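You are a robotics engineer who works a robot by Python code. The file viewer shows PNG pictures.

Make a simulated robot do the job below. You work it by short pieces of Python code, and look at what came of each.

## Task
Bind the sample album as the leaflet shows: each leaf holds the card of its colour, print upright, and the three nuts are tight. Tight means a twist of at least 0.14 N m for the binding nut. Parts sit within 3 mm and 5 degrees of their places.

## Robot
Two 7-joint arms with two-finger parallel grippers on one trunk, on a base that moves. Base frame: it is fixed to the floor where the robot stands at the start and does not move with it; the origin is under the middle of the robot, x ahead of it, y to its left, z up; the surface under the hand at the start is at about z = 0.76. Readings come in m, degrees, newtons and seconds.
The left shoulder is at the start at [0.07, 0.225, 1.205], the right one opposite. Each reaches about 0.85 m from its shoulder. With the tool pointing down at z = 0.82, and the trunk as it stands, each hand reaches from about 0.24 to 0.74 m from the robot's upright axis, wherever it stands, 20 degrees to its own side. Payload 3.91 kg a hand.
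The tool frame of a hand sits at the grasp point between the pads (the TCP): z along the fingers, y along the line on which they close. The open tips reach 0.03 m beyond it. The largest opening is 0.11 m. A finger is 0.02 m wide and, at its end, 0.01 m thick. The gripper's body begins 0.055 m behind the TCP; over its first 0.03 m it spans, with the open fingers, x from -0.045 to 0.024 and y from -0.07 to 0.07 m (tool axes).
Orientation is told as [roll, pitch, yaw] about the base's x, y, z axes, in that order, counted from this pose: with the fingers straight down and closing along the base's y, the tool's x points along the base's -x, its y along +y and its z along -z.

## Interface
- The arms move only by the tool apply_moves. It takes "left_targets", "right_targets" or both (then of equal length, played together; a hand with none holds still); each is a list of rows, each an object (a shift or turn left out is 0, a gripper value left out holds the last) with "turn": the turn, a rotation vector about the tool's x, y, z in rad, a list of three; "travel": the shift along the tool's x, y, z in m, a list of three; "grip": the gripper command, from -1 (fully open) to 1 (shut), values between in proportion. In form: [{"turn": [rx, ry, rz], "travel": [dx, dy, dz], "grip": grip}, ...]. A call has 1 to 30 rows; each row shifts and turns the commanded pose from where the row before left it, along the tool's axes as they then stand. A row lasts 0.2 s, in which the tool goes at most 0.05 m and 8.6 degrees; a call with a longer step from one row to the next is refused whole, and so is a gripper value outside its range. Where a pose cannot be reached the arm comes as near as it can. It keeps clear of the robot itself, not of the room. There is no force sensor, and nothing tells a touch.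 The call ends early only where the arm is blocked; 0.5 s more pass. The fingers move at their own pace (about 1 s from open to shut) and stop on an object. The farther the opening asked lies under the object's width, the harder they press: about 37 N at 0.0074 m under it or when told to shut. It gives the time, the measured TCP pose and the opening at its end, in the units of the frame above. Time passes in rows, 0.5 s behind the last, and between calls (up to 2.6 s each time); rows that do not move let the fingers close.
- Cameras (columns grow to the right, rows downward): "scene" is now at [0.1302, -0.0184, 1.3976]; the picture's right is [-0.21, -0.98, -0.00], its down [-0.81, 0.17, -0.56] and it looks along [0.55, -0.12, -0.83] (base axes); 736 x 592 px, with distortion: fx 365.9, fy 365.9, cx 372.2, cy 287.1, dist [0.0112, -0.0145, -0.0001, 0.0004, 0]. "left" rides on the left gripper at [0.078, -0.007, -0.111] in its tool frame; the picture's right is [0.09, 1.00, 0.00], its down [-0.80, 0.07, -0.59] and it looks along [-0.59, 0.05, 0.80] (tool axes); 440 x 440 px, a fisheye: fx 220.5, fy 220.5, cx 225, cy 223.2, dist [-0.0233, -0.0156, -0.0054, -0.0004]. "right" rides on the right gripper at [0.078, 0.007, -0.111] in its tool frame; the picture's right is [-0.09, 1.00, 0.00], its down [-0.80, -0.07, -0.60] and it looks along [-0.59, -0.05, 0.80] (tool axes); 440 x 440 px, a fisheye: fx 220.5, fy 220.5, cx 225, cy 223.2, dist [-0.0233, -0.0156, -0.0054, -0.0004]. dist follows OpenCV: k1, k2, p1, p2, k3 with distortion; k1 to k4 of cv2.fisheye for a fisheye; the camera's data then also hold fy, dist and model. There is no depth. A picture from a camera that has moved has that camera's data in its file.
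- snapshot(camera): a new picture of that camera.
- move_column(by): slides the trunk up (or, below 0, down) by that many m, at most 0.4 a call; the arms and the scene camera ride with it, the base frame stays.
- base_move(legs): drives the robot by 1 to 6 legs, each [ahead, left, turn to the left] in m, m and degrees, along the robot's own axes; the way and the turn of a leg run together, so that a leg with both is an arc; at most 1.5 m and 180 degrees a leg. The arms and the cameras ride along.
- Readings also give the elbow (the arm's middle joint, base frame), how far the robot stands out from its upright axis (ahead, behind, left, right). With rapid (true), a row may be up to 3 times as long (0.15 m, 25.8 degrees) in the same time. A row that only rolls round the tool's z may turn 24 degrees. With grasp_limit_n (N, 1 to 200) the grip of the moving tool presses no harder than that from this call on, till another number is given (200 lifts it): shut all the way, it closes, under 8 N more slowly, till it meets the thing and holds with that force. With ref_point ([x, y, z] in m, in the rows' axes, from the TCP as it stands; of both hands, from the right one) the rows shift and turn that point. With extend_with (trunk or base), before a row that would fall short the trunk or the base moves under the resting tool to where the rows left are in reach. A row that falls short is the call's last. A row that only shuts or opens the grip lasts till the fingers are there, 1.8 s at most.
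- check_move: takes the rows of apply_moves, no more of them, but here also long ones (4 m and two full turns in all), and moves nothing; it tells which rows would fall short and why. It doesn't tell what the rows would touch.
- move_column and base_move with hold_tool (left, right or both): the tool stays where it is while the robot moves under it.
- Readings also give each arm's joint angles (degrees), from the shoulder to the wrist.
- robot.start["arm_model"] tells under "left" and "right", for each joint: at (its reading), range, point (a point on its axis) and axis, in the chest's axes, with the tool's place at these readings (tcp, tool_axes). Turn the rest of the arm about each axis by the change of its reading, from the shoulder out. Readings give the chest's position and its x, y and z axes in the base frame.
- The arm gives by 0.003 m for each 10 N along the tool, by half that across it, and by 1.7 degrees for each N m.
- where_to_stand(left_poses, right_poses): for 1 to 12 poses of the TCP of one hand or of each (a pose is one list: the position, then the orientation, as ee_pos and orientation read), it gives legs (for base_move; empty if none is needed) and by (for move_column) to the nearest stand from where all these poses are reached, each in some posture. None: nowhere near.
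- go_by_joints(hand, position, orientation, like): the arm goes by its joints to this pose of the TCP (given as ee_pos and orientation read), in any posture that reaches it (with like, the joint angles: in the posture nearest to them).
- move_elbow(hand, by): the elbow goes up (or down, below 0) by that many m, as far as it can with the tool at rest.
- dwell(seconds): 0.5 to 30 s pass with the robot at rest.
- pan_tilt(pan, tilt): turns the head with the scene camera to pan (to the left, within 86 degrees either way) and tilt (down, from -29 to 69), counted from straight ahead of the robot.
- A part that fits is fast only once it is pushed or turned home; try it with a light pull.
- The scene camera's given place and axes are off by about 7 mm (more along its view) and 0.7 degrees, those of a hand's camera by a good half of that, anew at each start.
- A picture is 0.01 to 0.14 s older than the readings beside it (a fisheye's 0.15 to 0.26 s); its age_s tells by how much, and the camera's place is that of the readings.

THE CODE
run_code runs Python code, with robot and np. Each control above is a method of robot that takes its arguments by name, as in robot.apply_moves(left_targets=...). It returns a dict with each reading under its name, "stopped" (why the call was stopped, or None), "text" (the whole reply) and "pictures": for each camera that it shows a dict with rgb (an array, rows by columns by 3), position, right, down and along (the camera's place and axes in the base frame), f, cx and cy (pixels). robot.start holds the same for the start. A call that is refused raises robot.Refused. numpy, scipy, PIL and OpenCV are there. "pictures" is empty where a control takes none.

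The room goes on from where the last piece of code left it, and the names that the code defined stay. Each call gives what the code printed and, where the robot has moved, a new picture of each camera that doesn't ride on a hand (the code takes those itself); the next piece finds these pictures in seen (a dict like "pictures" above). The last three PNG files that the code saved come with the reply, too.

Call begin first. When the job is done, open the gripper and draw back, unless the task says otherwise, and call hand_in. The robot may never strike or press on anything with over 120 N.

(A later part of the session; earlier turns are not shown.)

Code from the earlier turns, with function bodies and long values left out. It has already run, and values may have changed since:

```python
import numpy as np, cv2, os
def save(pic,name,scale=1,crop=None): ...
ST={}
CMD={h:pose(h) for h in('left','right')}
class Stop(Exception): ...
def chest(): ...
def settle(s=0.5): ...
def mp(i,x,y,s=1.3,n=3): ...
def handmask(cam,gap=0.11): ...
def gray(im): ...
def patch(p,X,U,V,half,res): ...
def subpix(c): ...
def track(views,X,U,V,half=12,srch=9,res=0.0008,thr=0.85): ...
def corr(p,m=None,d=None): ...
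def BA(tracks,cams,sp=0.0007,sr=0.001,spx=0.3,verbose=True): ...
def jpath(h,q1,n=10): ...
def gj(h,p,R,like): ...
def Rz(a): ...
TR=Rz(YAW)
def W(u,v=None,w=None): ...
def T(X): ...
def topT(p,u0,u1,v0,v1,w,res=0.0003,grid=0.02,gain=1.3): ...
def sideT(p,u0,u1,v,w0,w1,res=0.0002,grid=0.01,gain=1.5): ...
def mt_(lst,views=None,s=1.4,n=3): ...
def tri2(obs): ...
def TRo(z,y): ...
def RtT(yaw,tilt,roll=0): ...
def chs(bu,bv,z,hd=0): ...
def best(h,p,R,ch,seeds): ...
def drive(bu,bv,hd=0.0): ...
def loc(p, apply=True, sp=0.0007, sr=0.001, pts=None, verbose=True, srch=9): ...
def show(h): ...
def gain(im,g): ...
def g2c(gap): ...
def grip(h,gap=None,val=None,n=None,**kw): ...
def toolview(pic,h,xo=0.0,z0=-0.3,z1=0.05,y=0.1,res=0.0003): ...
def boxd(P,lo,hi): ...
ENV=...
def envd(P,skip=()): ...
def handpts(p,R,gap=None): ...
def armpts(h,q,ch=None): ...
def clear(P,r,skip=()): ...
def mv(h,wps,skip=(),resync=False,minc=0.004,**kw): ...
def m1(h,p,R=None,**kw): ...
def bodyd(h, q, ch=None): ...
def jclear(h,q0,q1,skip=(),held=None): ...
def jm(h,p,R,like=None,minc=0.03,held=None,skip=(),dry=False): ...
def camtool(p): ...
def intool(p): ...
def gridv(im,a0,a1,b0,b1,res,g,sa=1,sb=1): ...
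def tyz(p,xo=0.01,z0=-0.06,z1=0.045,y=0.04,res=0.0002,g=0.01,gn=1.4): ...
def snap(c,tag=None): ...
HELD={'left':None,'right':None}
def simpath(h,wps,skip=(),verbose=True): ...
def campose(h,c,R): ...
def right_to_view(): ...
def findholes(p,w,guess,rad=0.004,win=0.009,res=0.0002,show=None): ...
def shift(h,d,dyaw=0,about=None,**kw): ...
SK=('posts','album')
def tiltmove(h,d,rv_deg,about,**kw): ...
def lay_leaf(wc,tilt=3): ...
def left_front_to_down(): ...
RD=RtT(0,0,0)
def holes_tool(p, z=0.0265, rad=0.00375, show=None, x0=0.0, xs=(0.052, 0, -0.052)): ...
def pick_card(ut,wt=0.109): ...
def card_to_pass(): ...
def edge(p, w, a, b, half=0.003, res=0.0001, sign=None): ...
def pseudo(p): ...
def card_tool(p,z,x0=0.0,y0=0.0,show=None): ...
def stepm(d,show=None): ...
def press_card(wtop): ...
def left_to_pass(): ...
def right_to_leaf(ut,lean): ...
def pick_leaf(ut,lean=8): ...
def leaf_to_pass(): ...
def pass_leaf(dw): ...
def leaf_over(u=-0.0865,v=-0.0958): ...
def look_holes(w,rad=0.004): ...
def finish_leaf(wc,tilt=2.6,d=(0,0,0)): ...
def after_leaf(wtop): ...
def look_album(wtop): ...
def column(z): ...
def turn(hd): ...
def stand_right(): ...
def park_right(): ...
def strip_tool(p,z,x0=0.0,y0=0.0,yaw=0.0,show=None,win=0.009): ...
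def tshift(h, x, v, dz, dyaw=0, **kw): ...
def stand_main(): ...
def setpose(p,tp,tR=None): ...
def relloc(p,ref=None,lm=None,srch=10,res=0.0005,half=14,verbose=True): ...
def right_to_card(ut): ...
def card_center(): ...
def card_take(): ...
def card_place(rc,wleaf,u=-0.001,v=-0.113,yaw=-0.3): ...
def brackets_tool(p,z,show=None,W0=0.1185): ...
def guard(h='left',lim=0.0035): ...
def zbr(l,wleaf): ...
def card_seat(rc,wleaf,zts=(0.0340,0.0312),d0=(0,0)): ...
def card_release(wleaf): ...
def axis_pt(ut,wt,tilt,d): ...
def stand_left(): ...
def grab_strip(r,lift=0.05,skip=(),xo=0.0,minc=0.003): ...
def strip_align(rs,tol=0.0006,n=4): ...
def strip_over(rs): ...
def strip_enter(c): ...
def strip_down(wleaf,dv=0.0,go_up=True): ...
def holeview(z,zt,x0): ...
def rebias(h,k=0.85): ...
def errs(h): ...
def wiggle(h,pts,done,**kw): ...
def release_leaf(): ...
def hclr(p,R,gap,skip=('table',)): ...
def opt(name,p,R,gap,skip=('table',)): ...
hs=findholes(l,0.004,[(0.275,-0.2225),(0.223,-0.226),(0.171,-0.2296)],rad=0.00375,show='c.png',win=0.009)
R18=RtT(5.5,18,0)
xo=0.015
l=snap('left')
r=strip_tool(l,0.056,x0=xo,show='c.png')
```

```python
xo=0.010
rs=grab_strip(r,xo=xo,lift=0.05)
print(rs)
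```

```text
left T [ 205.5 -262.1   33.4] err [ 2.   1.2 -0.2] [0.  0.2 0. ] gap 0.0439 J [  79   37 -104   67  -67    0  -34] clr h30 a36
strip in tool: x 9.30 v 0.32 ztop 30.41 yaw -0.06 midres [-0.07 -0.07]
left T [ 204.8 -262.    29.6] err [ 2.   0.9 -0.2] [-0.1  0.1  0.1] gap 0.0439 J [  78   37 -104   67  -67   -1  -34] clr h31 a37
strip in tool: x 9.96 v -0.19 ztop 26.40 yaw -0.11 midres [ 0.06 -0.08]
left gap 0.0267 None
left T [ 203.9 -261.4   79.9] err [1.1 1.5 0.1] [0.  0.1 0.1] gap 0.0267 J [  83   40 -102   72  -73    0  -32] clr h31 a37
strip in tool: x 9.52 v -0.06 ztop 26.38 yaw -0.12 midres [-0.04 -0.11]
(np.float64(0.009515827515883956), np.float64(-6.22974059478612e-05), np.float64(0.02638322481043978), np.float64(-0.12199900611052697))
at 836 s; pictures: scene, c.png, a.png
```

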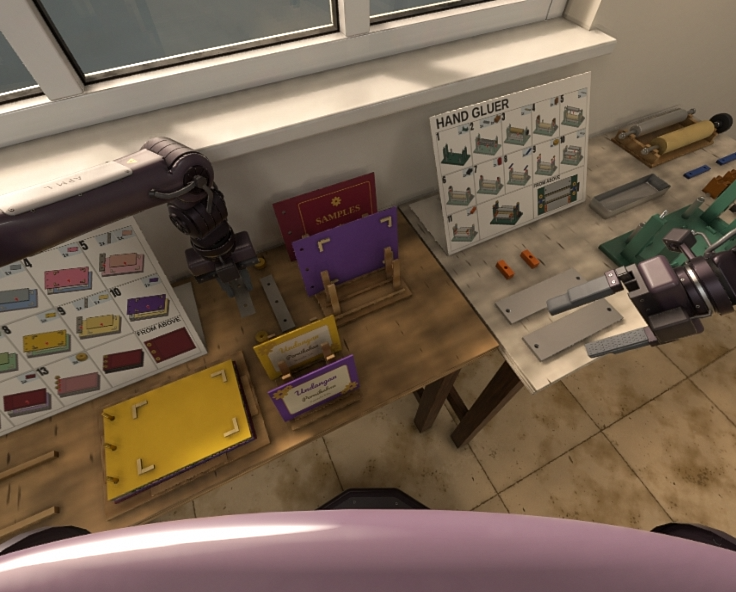

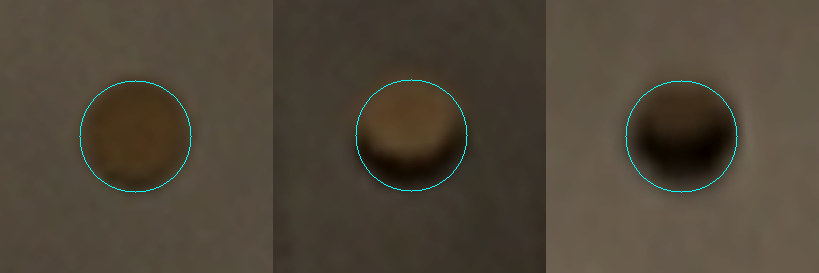

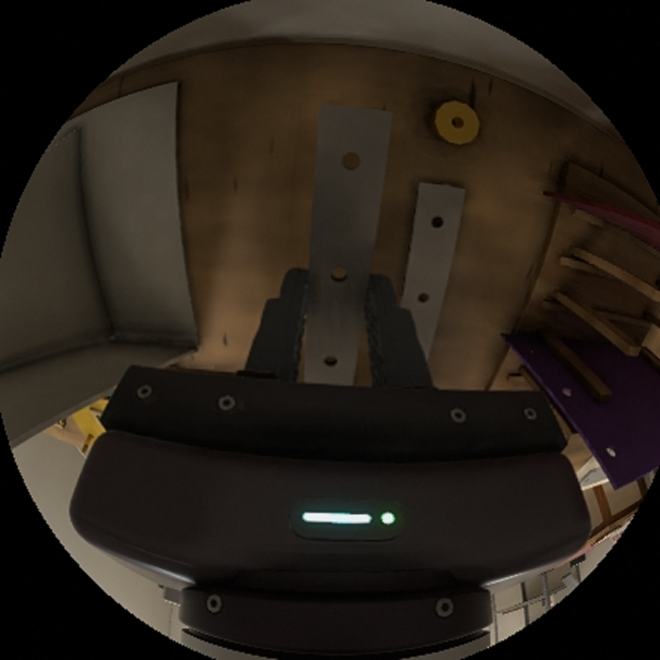

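```python
mv('left',[(W(0.18,-0.262,0.17),RtT(-5,0,0)),(W(0.02,-0.27,0.19),RtT(-25,0,0))],step=0.02,dstep=5,minc=0.015)
stand_main(); rebias('left'); rebias('right')
l=snap('left'); rs=strip_tool(l,0.0265,x0=xo,show='c.png')
```

```text
sim left hand 7 mm sill arm 41 mm sill margin 0
Traceback (most recent call last):
  File "code131", line 1, in <module>
    mv('left',[(W(0.18,-0.262,0.17),RtT(-5,0,0)),(W(0.02,-0.27,0.19),RtT(-25,0,0))],step=0.02,dstep=5,minc=0.015)
    ~~^^^^^^^^^^^^^^^^^^^^^^^^^^^^^^^^^^^^^^^^^^^^^^^^^^^^^^^^^^^^^^^^^^^^^^^^^^^^^^^^^^^^^^^^^^^^^^^^^^^^^^^^^^^
  File "code29", line 34, in mv
    if min(a,b)<minc: simpath(h,wps,skip); raise Stop('clearance')
                                           ^^^^^^^^^^^^^^^^^^^^^^^
Stop: clearance
at 836 s; pictures: none, as the robot has not moved
```

```python
wps=[(W(0.155,-0.262,0.10),RtT(0,3,0)),(W(0.135,-0.262,0.175),RtT(-8,10,0)),(W(0.02,-0.27,0.19),RtT(-25,15,0))]
print(simpath('left',wps))
mv('left',wps,step=0.02,dstep=5,minc=0.012)
stand_main(); rebias('left'); rebias('right')
l=snap('left'); rs=strip_tool(l,0.0265,x0=xo,show='c.png')
```

```text
sim left hand 12 mm held:cards arm 56 mm sill margin 1
(np.float64(0.012092660906076533), np.float64(0.05634024809163173), np.float64(1.1940973678305085))
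left T [  21.4 -268.1  190.3] err [1.4 1.9 0.3] [0.  0.1 0. ] gap 0.0267 J [ 106   53 -112  133  -74  -14  -12] clr h12 a206
chest z 1.3168
base [-0.4128 -0.2686] 0.6200000000000001 None
left T [-22.2 -79.5 284.1] elbow [-0.16  0.19  0.61] J [107.8, 53.1, -113.0, 133.5, -73.6, -13.3, -11.4]
right T [ -39.  -556.6  334.6] elbow [-0.34 -0.79  0.55] J [101.6, 94.3, -104.6, 115.7, -67.4, 39.4, -51.0]
rebias left [ 0.9  0.9 -0.5]
rebias right [-0.1 -0.1  0.1]
strip in tool: x 9.96 v -0.04 ztop 26.41 yaw 0.11 midres [0.02 0.13]
at 844 s; pictures: scene, c.png
```

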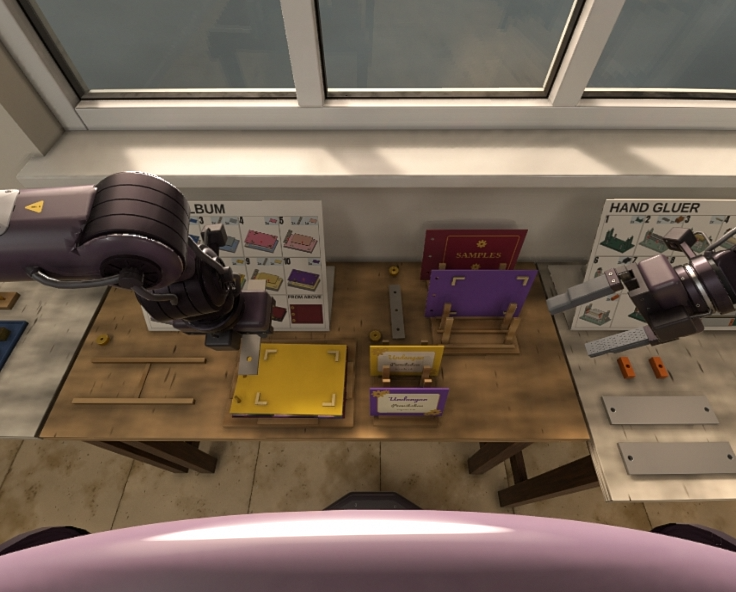

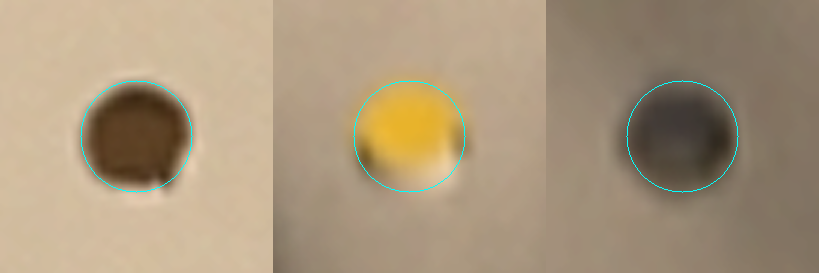

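```python
rs=(0.00970,-0.00005,0.0264,-0.05)
c=strip_over(rs)
l=snap('left'); print(strip_tool(l,0.0265,x0=xo,show='c.png'))
save(holeview(rs[2],0,rs[0]),'b.png'); save(l,'a.png',4,(150,50,300,270))
```

```text
left T [ -8.5  -1.8 108.6] err [ 1.2 -1.9 -1.4] [-0.1 -0.   0.2] gap 0.0267 J [  87   53 -123  104  -55  -10  -42] clr h77 a182
left T [-8.4 -0.7 93.2] err [ 1.3 -0.8 -0.2] [-0.1 -0.   0.2] gap 0.0267 J [  84   52 -124  102  -53  -11  -43] clr h63 a165
relloc n 16 TCP [-9.48  0.43 91.47] was [-8.9  0.4 92.8] rot [-0.12  0.01  0.15] px 0.23
  strip centre [ 0.22  0.35 61.07] yaw 0.10
strip in tool: x 9.85 v 0.22 ztop 25.71 yaw -0.24 midres [0.15 0.16]
(np.float64(0.009854963336485672), np.float64(0.00021680723450925055), np.float64(0.025712668029179465), np.float64(-0.23871682916451326))
width 0.028692000444168954 TCP [-8.872   0.3599 92.8261]
at 848 s; pictures: scene, c.png, b.png, a.png
```

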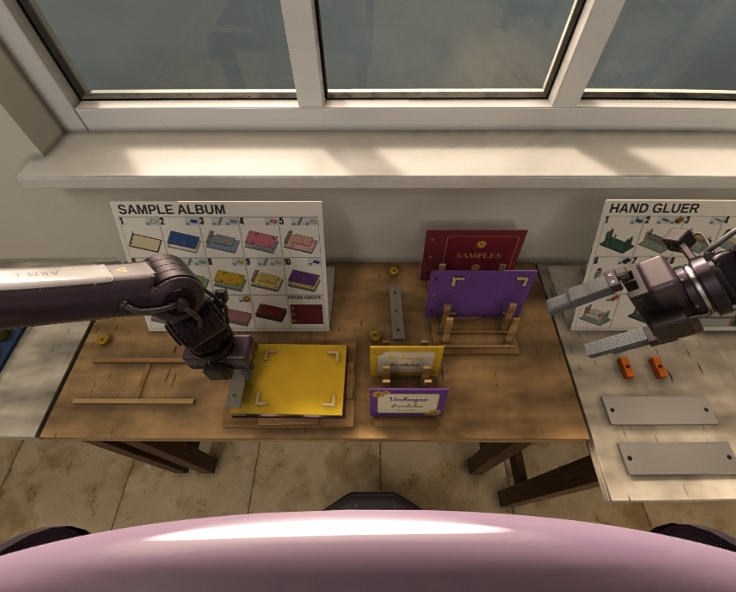

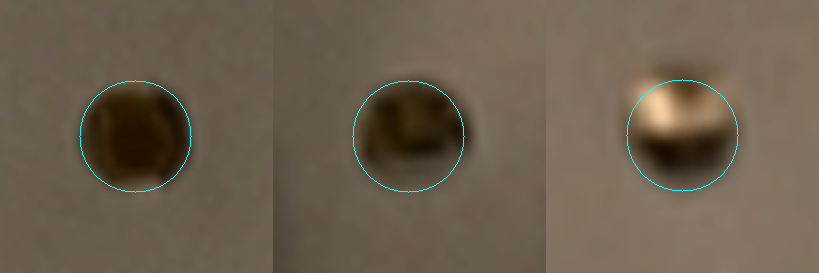

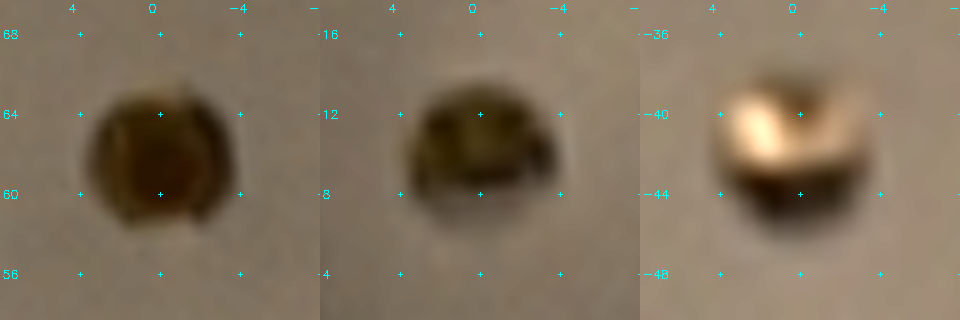

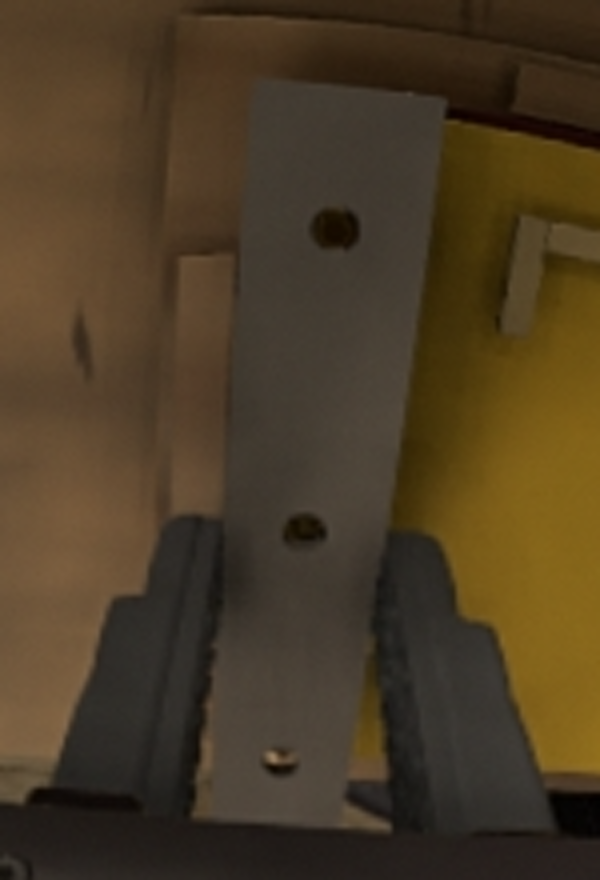

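```python
def strip_state(rs):
    x,v,z,yw=rs; settle(); l=snap('left'); q=relloc(l,verbose=False)
    c=T(q['tp']+q['tR']@np.array([x,-v,z+0.004])); ax=(q['tR'][:,0]@TR); ya=np.degrees(np.arctan2(ax[1],ax[0]))+yw
    e=(T(q['tp'])-T(CMD['left'][0]))*1e3
    print('  strip centre',np.round(c*1e3,2),'yaw %.2f'%ya,'vis err',np.round(e,1)); return c,ya,e
def strip_desc(rs,ws,e0=None):
    c,ya,e=strip_state(rs)
    if e0 is None: e0=e[2]
    for w in ws:
        shift('left',(-c[0]*0.5,-c[1]*0.5,w-c[2]),dyaw=-ya*0.5 if abs(ya)>0.2 else 0,about=c,step=0.002,skip=SK,minc=-1); guard()
        c,ya,e=strip_state(rs)
        if c[2]-w>0.0016: print('HUNG'); return False
    return True
ok=strip_desc(rs,[0.0575,0.053,0.049,0.046,0.043])
save(holeview(rs[2],0,rs[0]),'b.png')
```

```text
strip centre [ 0.26  0.33 61.22] yaw 0.14 vis err [ 0.3  0.3 -1.8]
left T [-8.2  1.  90.2] err [1.6 1.1 0.5] [-0.1 -0.   0.2] gap 0.0267 J [  84   51 -124  102  -53  -11  -43] clr h60 a162
  strip centre [-0.14  0.68 58.23] yaw 0.08 vis err [-0.1  0.9 -1.1]
left T [-8.8 -1.1 84.4] err [ 1.  -0.6 -0. ] [-0.1 -0.   0.2] gap 0.0267 J [  83   51 -124  101  -52  -11  -43] clr h54 a156
  strip centre [-0.46  0.42 52.93] yaw 0.11 vis err [-0.4  0.9 -1.1]
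left T [-9.5 -0.8 80.6] err [ 0.  -0.2  0.1] [-0.1  0.1  0.2] gap 0.0267 J [  83   51 -124  100  -52  -11  -44] clr h51 a153
  strip centre [-0.19  0.21 49.05] yaw 0.05 vis err [-0.3  0.9 -1.1]
left T [-8.6  0.4 77.3] err [ 0.8  1.2 -0.2] [-0.1  0.1  0.2] gap 0.0267 J [  82   50 -124  100  -51  -11  -44] clr h47 a151
  strip centre [ 0.12  0.23 46.66] yaw 0.11 vis err [-0.1  1.  -0.4]
left T [-10.3   0.4  73.5] err [-0.8  1.2 -0.3] [-0.1 -0.   0.2] gap 0.0267 J [  82   50 -124  100  -51  -11  -44] clr h44 a147
  strip centre [-1.28  0.48 43.13] yaw 0.12 vis err [-1.5  1.4 -0.3]
width 0.02786993918583946 TCP [-10.405    1.2478  74.5953]
at 855 s; pictures: scene, b.png
```

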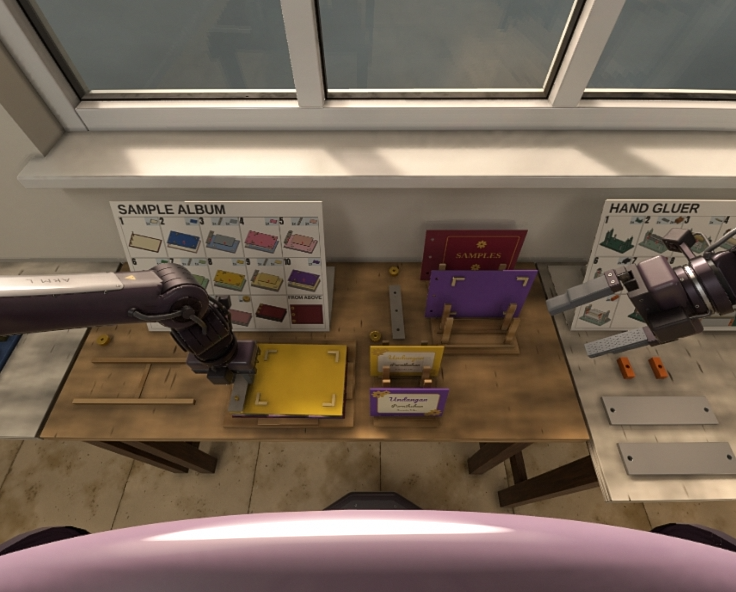

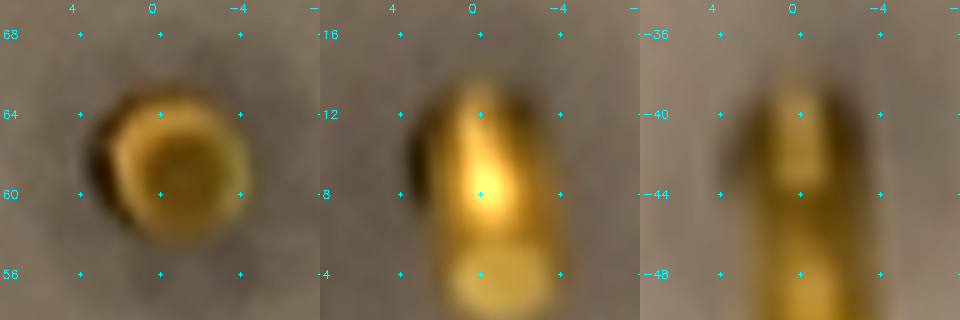

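```python
ok=strip_desc(rs,[0.0385,0.0336])
if ok:
    grip('left',0.036,n=2); HELD['left']=None
    shift('left',(0,0,0.052),step=0.015,skip=SK); settle()
    l=snap('left'); save(l,'a.png',2); print(strip_tool(l,T(l['tp'])[2]-0.037,x0=xo))
```

```text
strip centre [-1.23  0.53 43.18] yaw 0.10 vis err [-1.4  1.5 -0.2]
left T [-8.3 -1.3 68.4] err [ 0.6 -0.2 -0.7] [-0.1 -0.   0.2] gap 0.0267 J [  81   50 -124   98  -50  -11  -44] clr h39 a142
  strip centre [-0.28 -0.3  37.91] yaw 0.10 vis err [-1.1  0.9 -0.8]
left T [-9.8 -0.5 65.6] err [-1.   0.5  0.8] [-0.1 -0.   0.2] gap 0.0267 J [  81   50 -124   98  -50  -11  -44] clr h35 a138
  strip centre [-0.33  0.7  33.99] yaw 0.12 vis err [-1.3  1.8 -0.4]
left gap 0.0357 None
left T [ -9.3  -0.6 117.7] err [-0.6  0.4  0.9] [-0.1  0.1  0.2] gap 0.0357 J [  87   54 -121  105  -57  -10  -42] clr h52 a191
strip in tool: x 9.66 v 0.02 ztop 80.60 yaw 0.07 midres [-0.09 -0.11]
(np.float64(0.009662789783119541), np.float64(1.829151688195867e-05), np.float64(0.08060189589076076), np.float64(0.07304053748322122))
at 862 s; pictures: scene, a.png
```

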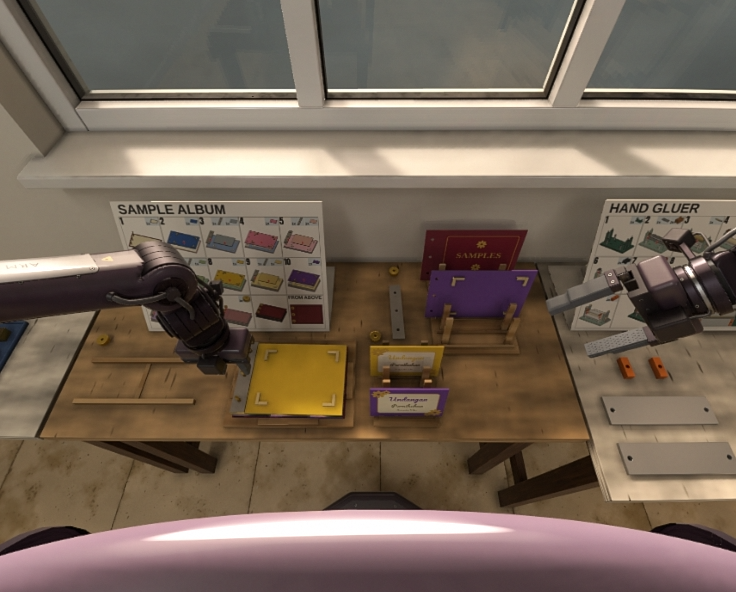

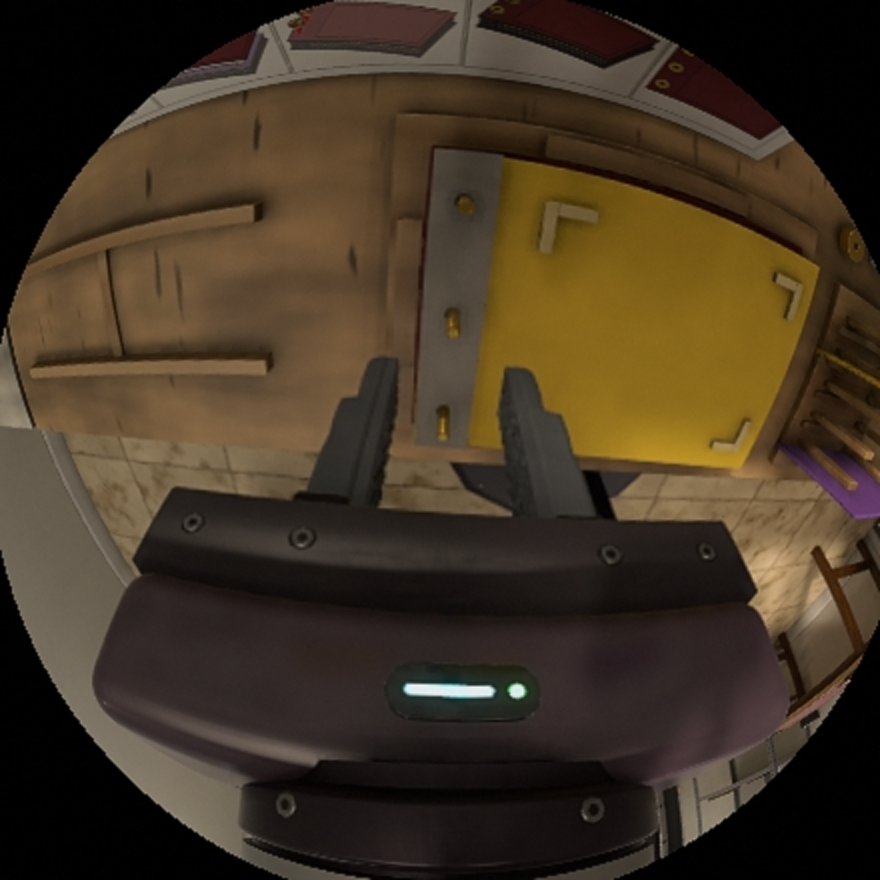

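```python
m1('left',(-0.02,-0.06,0.22),RD); grip('left',0.11,n=1)
print(ENV['cards'])
```

```text
left T [-22.6 -58.6 220.5] err [-2.6  1.4  0.5] [ 0.  -0.   0.2] gap 0.0357 J [  98   52 -114  119  -72   -4  -25] clr h43 a277
left gap 0.1097 None
([-0.075, -0.405, 0], [0.07, -0.256, 0.109])
at 864 s; pictures: scene
```

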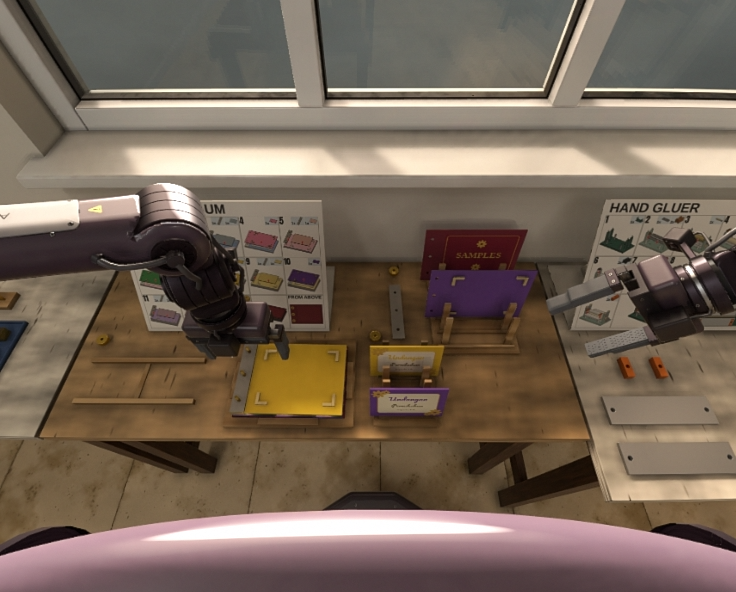

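```python
right_to_card(0.033); save(snap('right'),'a.png',2)
```

```text
right gap 0.0149 None
right T [  47.9 -383.8  211. ] err [2.9 1.2 1. ] [-0.1 -0.2 -0.1] gap 0.0149 J [  98   27 -115   94  -71   13   67] clr h70 a179
right T [  42.6 -384.4  155.1] err [3.6 0.6 0.1] [-0.2  0.  -0.1] gap 0.0149 J [  91   25 -118   90  -66    9   65] clr h15 a148
at 871 s; pictures: scene, b.png, a.png
```

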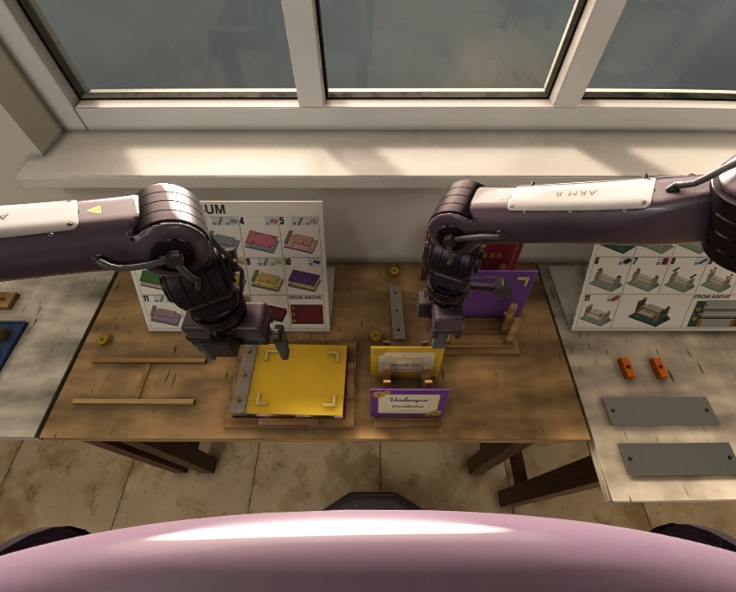

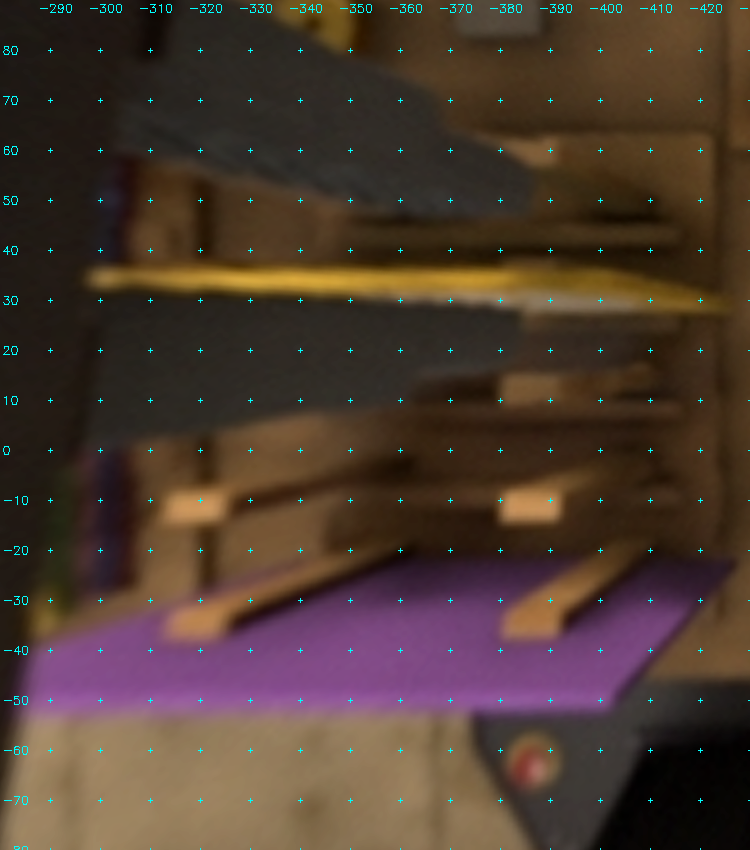

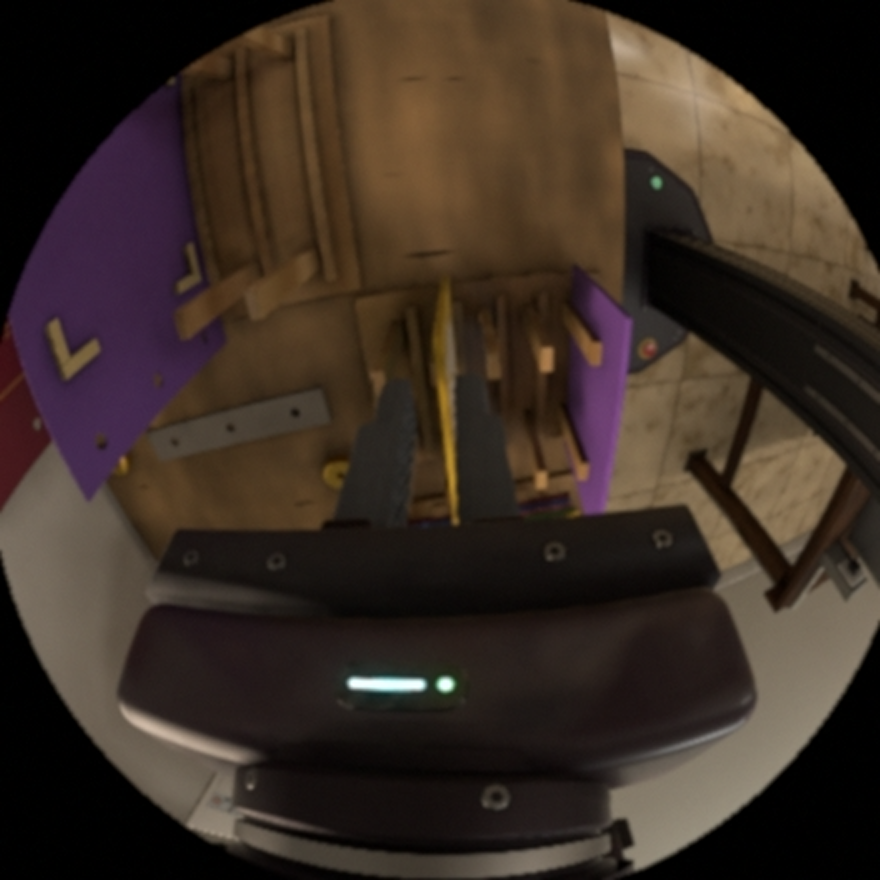

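```python
rebias('right',k=0.9)
pick_card(0.0343); save(snap('right'),'a.png',1.5)
```

```text
rebias right [5.  0.6 0.5]
right T [  38.3 -385.4  152.3] err [-1.8 -0.4 -1.1] [-0.1  0.  -0.1] gap 0.0149 J [  90   26 -118   90  -66    8   65] clr h44 a148
right T [  33.4 -385.1  124.8] err [-2.  -0.1  1. ] [-0.2  0.  -0.1] gap 0.0149 J [  87   25 -119   88  -64    6   64] clr h34 a125
right gap 0.0018 None
right T [  33.7 -385.3  139. ] err [-4.1 -0.3  0.4] [ 0.1  0.2 -0.1] gap 0.0018 J [  88   25 -119   89  -64    7   65] clr h42 a138
right T [  48.1 -386.   245.4] err [-2.9 -1.  -1.9] [ 0.   0.1 -0.1] gap 0.0018 J [ 102   29 -116   98  -71   14   69] clr h52 a200
at 879 s; pictures: scene, a.png
```

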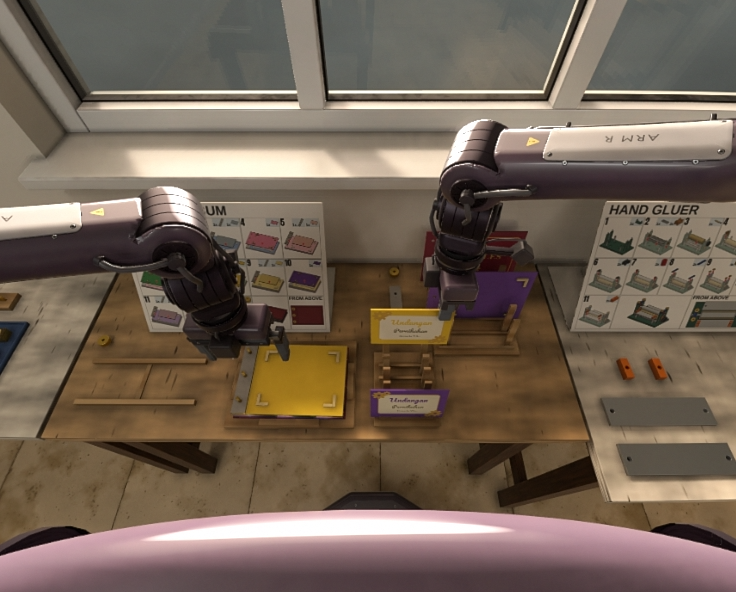

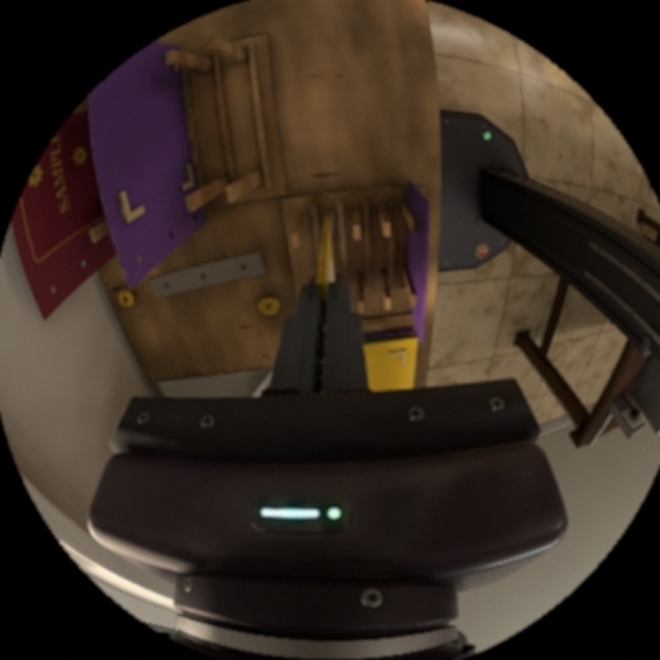

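```python
rebias('right'); rebias('left')
card_to_pass()
l=snap('left'); save(l,'a.png',1.5); print(card_tool(l,0.061,show='b.png'))
```

```text
rebias right [-2.  -1.6 -0.5]
rebias left [-1.6  2.3 -0.2]
right T [ -32.4 -328.7  201. ] err [-2.4  1.3  1. ] [ 0.2  0.3 -0.1] gap 0.0018 J [ 46  57 -99  97   9  50 135] clr h21 a87
left T [  25.7 -265.9  263.2] err [ 0.7 -1.9  1.2] [-0.1 -0.1  0.1] gap 0.1097 J [ 102   11 -110   97  -71    9   -5] clr h123 a248
card in tool: x -3.96 v 3.02 ztop 62.00 yaw 0.04 0.05 widths 103.88 104.12
(np.float64(-0.003959749757540737), np.float64(0.003019096944310003), np.float64(0.06200333706518222), np.float64(0.04058381274512665))
at 888 s; pictures: scene, a.png, b.png
```

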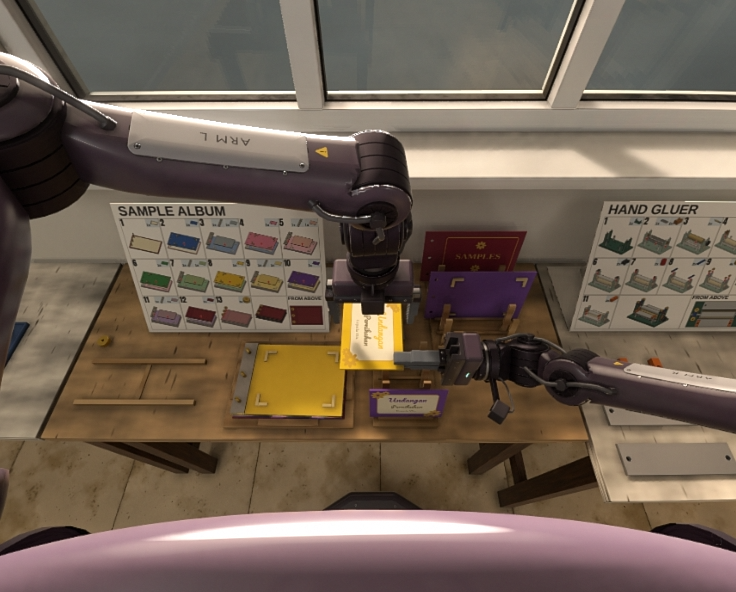

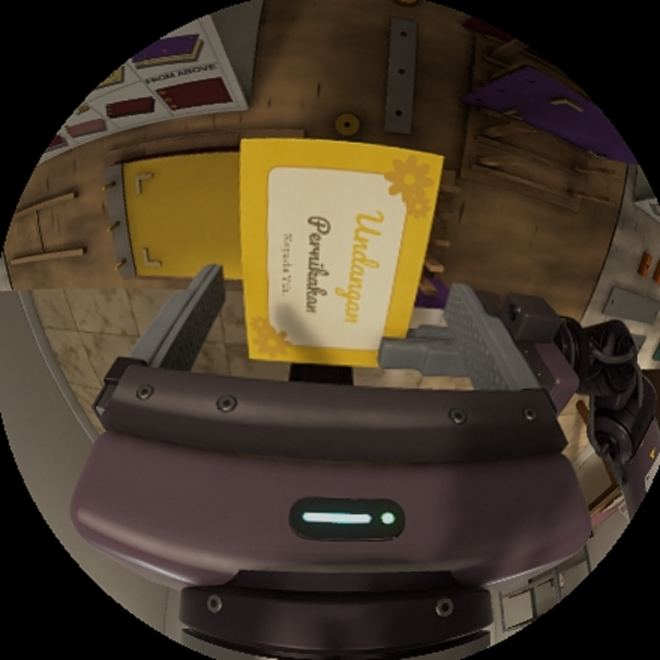

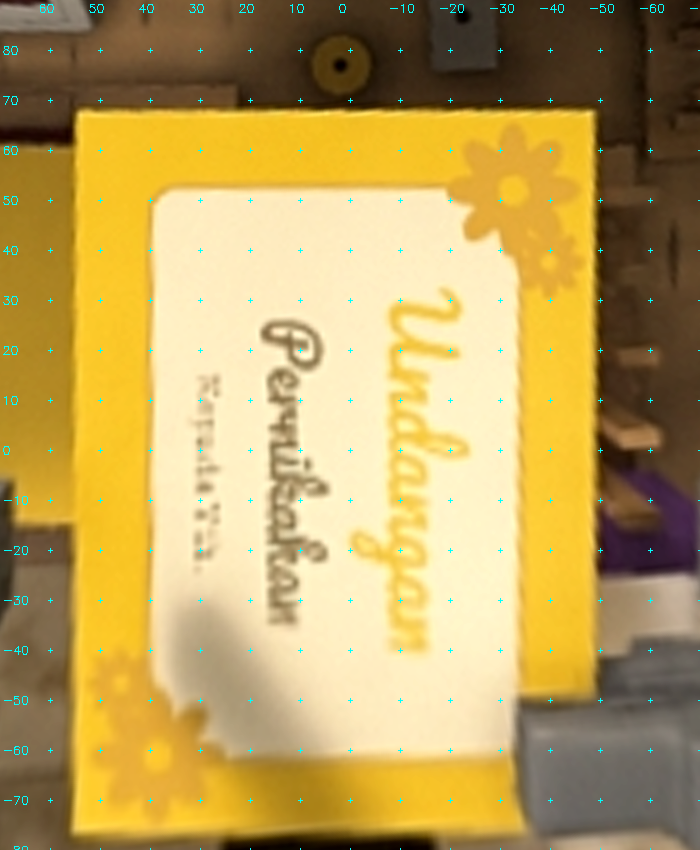

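```python
r=card_center()
```

```text
left T [  23.6 -269.1  244.3] err [ 1.6 -3.3  1.3] [-0.2 -0.2  0.1] gap 0.1097 J [ 100   10 -111   96  -70    7   -5] clr h104 a243
card in tool: x -0.86 v 4.31 ztop 43.39 yaw 0.02 0.03 widths 103.88 104.12
left T [  21.1 -262.9  234.3] err [-0.  -1.4  1.2] [-0.2 -0.2  0.1] gap 0.1097 J [  99   11 -112   96  -69    6   -6] clr h94 a240
card in tool: x 0.50 v -0.69 ztop 32.62 yaw 0.10 -0.05 widths 103.92 104.07
left T [  22.8 -264.1  227.3] err [ 1.3 -2.1  0.6] [-0.2 -0.2  0.1] gap 0.1097 J [  98   10 -112   96  -68    5   -6] clr h88 a237
card in tool: x 0.03 v 0.44 ztop 26.37 yaw 0.09 -0.03 widths 103.94 104.06
at 892 s; pictures: scene, b.png
```

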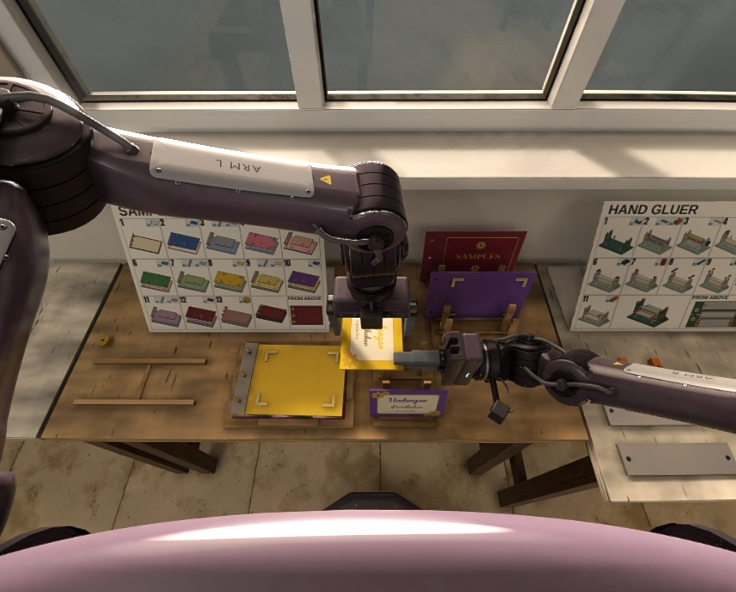

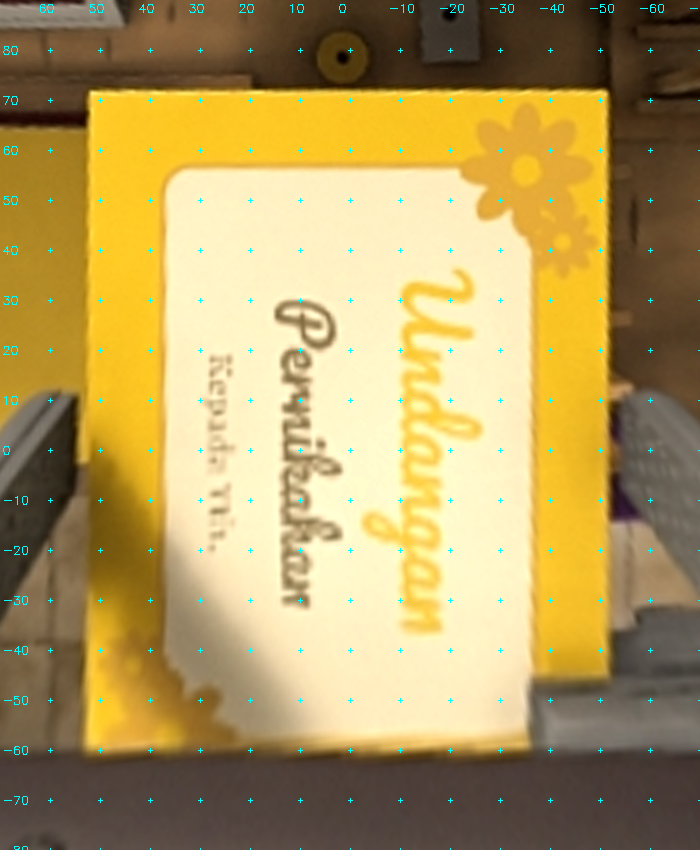

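```python
tshift('left',0,0.0002,0.0006,step=0.002); settle()
l=snap('left'); card_tool(l,0.026)
rc=card_take()
wleaf=0.033
R=RtT(90-0.45-rc[3],0,0)
mv('left',[(W(0,-0.115,0.17),RtT(70,0,0)),(W(-0.0015,-0.113-rc[0],0.10),R)],step=0.025,dstep=6,minc=0.01)
rebias('left')
m1('left',(-0.0015,-0.113-rc[0],wleaf+0.040),R,step=0.012,skip=SK)
settle(); l=snap('left'); rb=brackets_tool(l,zbr(l,wleaf),show='b.png'); save(l,'a.png',2)
```

```text
left T [  22.6 -265.   227.2] err [ 1.1 -3.2  1.1] [-0.2 -0.2  0.1] gap 0.1097 J [  98   10 -112   96  -68    5   -6] clr h87 a237
card in tool: x -0.16 v 0.47 ztop 25.68 yaw -0.02 -0.09 widths 103.96 104.04
left gap 0.1031 None
right gap 0.0201 None
right T [ -32.3 -399.2  201.5] err [-2.3  0.8  1.5] [ 0.3 -0.2 -0.2] gap 0.0201 J [ 44  64 -98  95   8  59 134] clr h29 a104
card in tool: x -0.20 v 0.13 ztop 24.86 yaw -0.01 -0.06 widths 103.98 104.02
left T [   0.9 -115.   100.7] err [ 2.4 -2.2  0.7] [ 0.3 -0.  -0.2] gap 0.1031 J [  78   35 -114   99  -61  -14   61] clr h38 a173
rebias left [ 1.7 -2.3  0.8]
left T [  -2.1 -113.7   72.9] err [-0.6 -0.9 -0.1] [-0.3 -0.3  0.3] gap 0.1031 J [  75   34 -115   95  -57  -16   58] clr h43 a155
pocket: x 1.26 v 0.56 (bars -0.13, lens 23.9 24.0) z given 37.34 by scale 36.45 yaw -0.52
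at 903 s; pictures: scene, b.png, a.png
```

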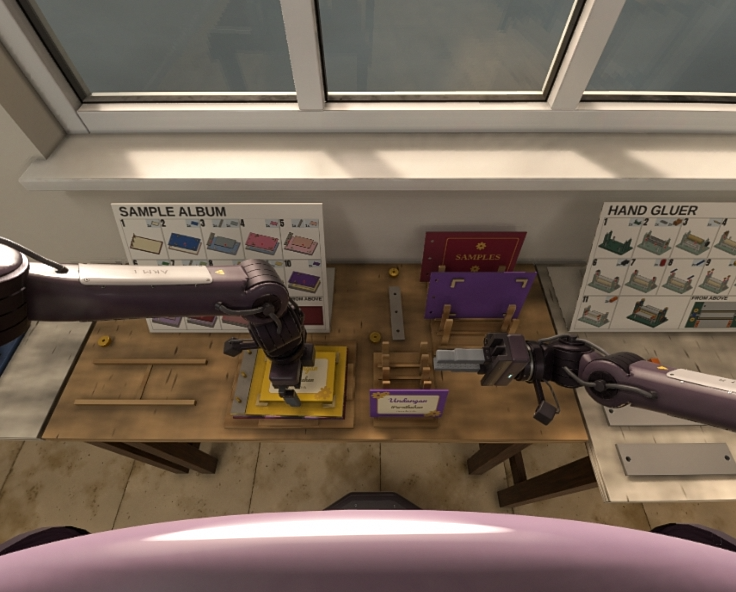

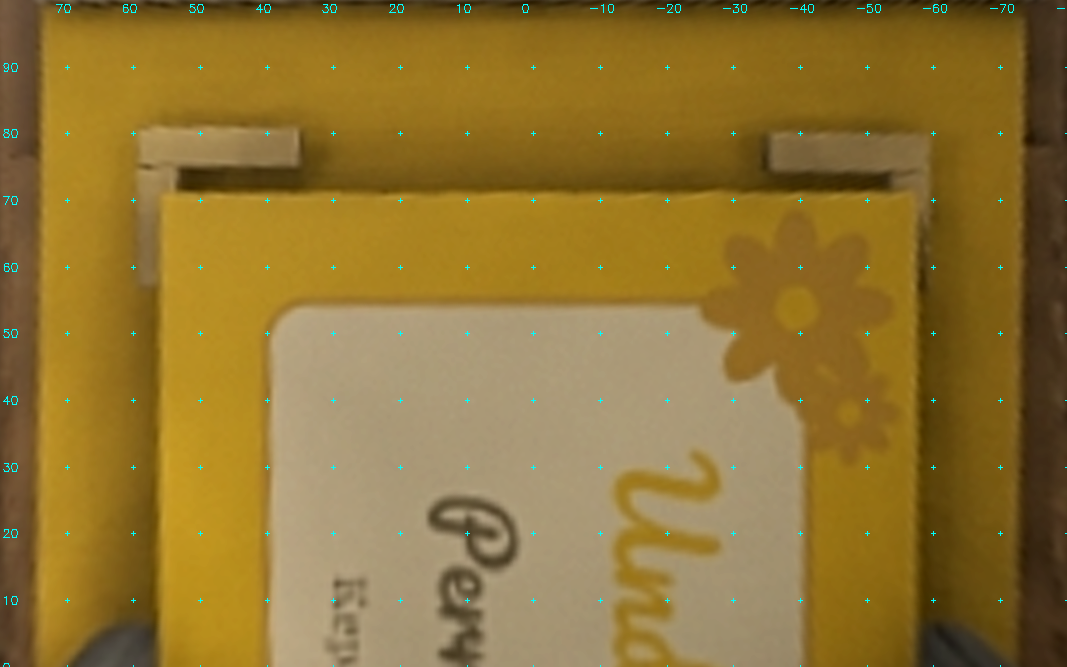

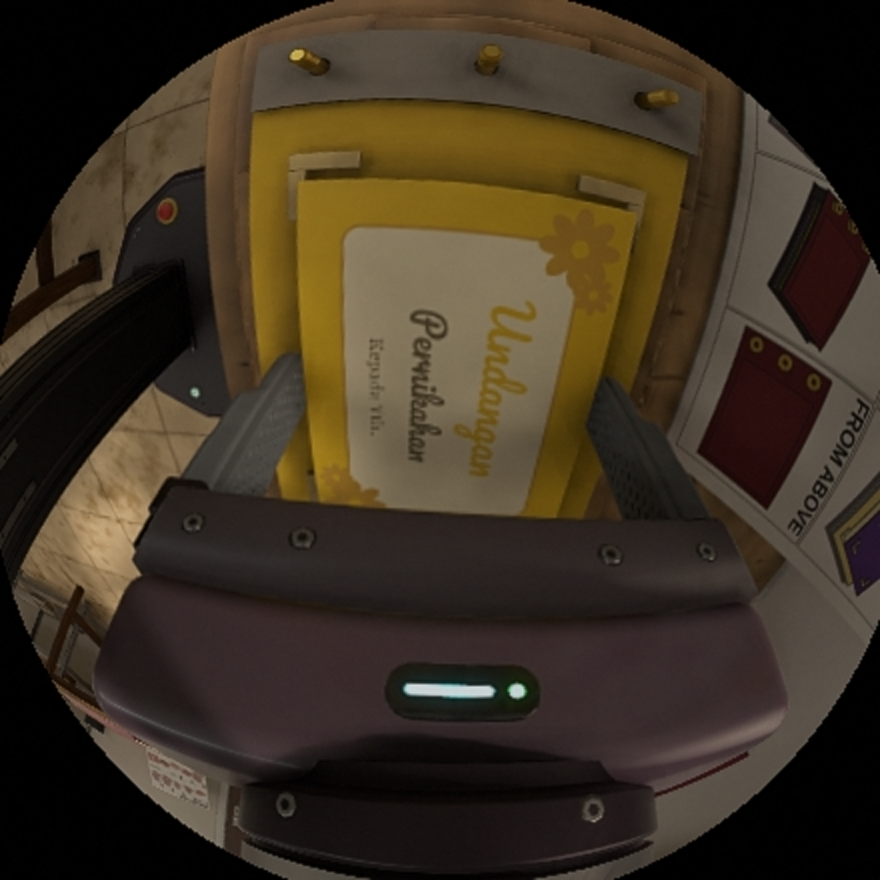

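```python
rc2=(rc[0]-0.0008,rc[1],rc[2],rc[3])
tshift('left',0.0013,0.0003,0.001,dyaw=-0.4,step=0.002,skip=SK)
r=card_seat(rc2,wleaf); print(r)
```

```text
left T [  -2.3 -112.8   72.3] err [-0.5 -1.3  0.3] [-0.2 -0.3  0.2] gap 0.1031 J [  75   34 -115   95  -57  -16   58] clr h42 a155
left T [  -1.9 -112.3   69.7] err [-0.1 -0.8 -0.3] [-0.2 -0.3  0.2] gap 0.1031 J [  74   34 -115   95  -57  -16   57] clr h40 a152
pocket: x 0.05 v -0.27 (bars -0.33, lens 23.9 24.1) z given 34.24 by scale 32.67 yaw -0.04
left T [  -1.9 -110.9   69.9] err [-0.3  0.1 -0.1] [-0.2 -0.3  0.3] gap 0.1031 J [  74   34 -115   94  -57  -16   57] clr h40 a153
pocket: x -0.99 v 0.69 (bars 0.68, lens 23.9 24.1) z given 33.98 by scale 32.66 yaw -0.01
left T [  -1.5 -112.5   66.3] err [ 0.4 -1.4 -0.9] [-0.2 -0.3  0.3] gap 0.1031 J [  74   34 -115   94  -56  -16   57] clr h37 a151
pocket: x -1.00 v -0.20 (bars -0.18, lens 23.9 24.1) z given 31.05 by scale 29.13 yaw 0.02
left T [  -0.9 -112.3   65. ] err [ 0.8 -1.1  1.5] [-0.3 -0.3  0.2] gap 0.1031 J [  75   34 -116   94  -56  -15   57] clr h34 a149
pocket: x -0.52 v 0.57 (bars 0.57, lens 23.9 24.2) z given 28.48 by scale 26.75 yaw 0.00
(np.float64(-0.0005218060549746634), np.float64(0.0005696060764370292), np.float64(0.026752902404847404), np.float64(0.0028430734910996664), np.float64(0.0005734268929208104))
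at 909 s; pictures: scene, b.png
```

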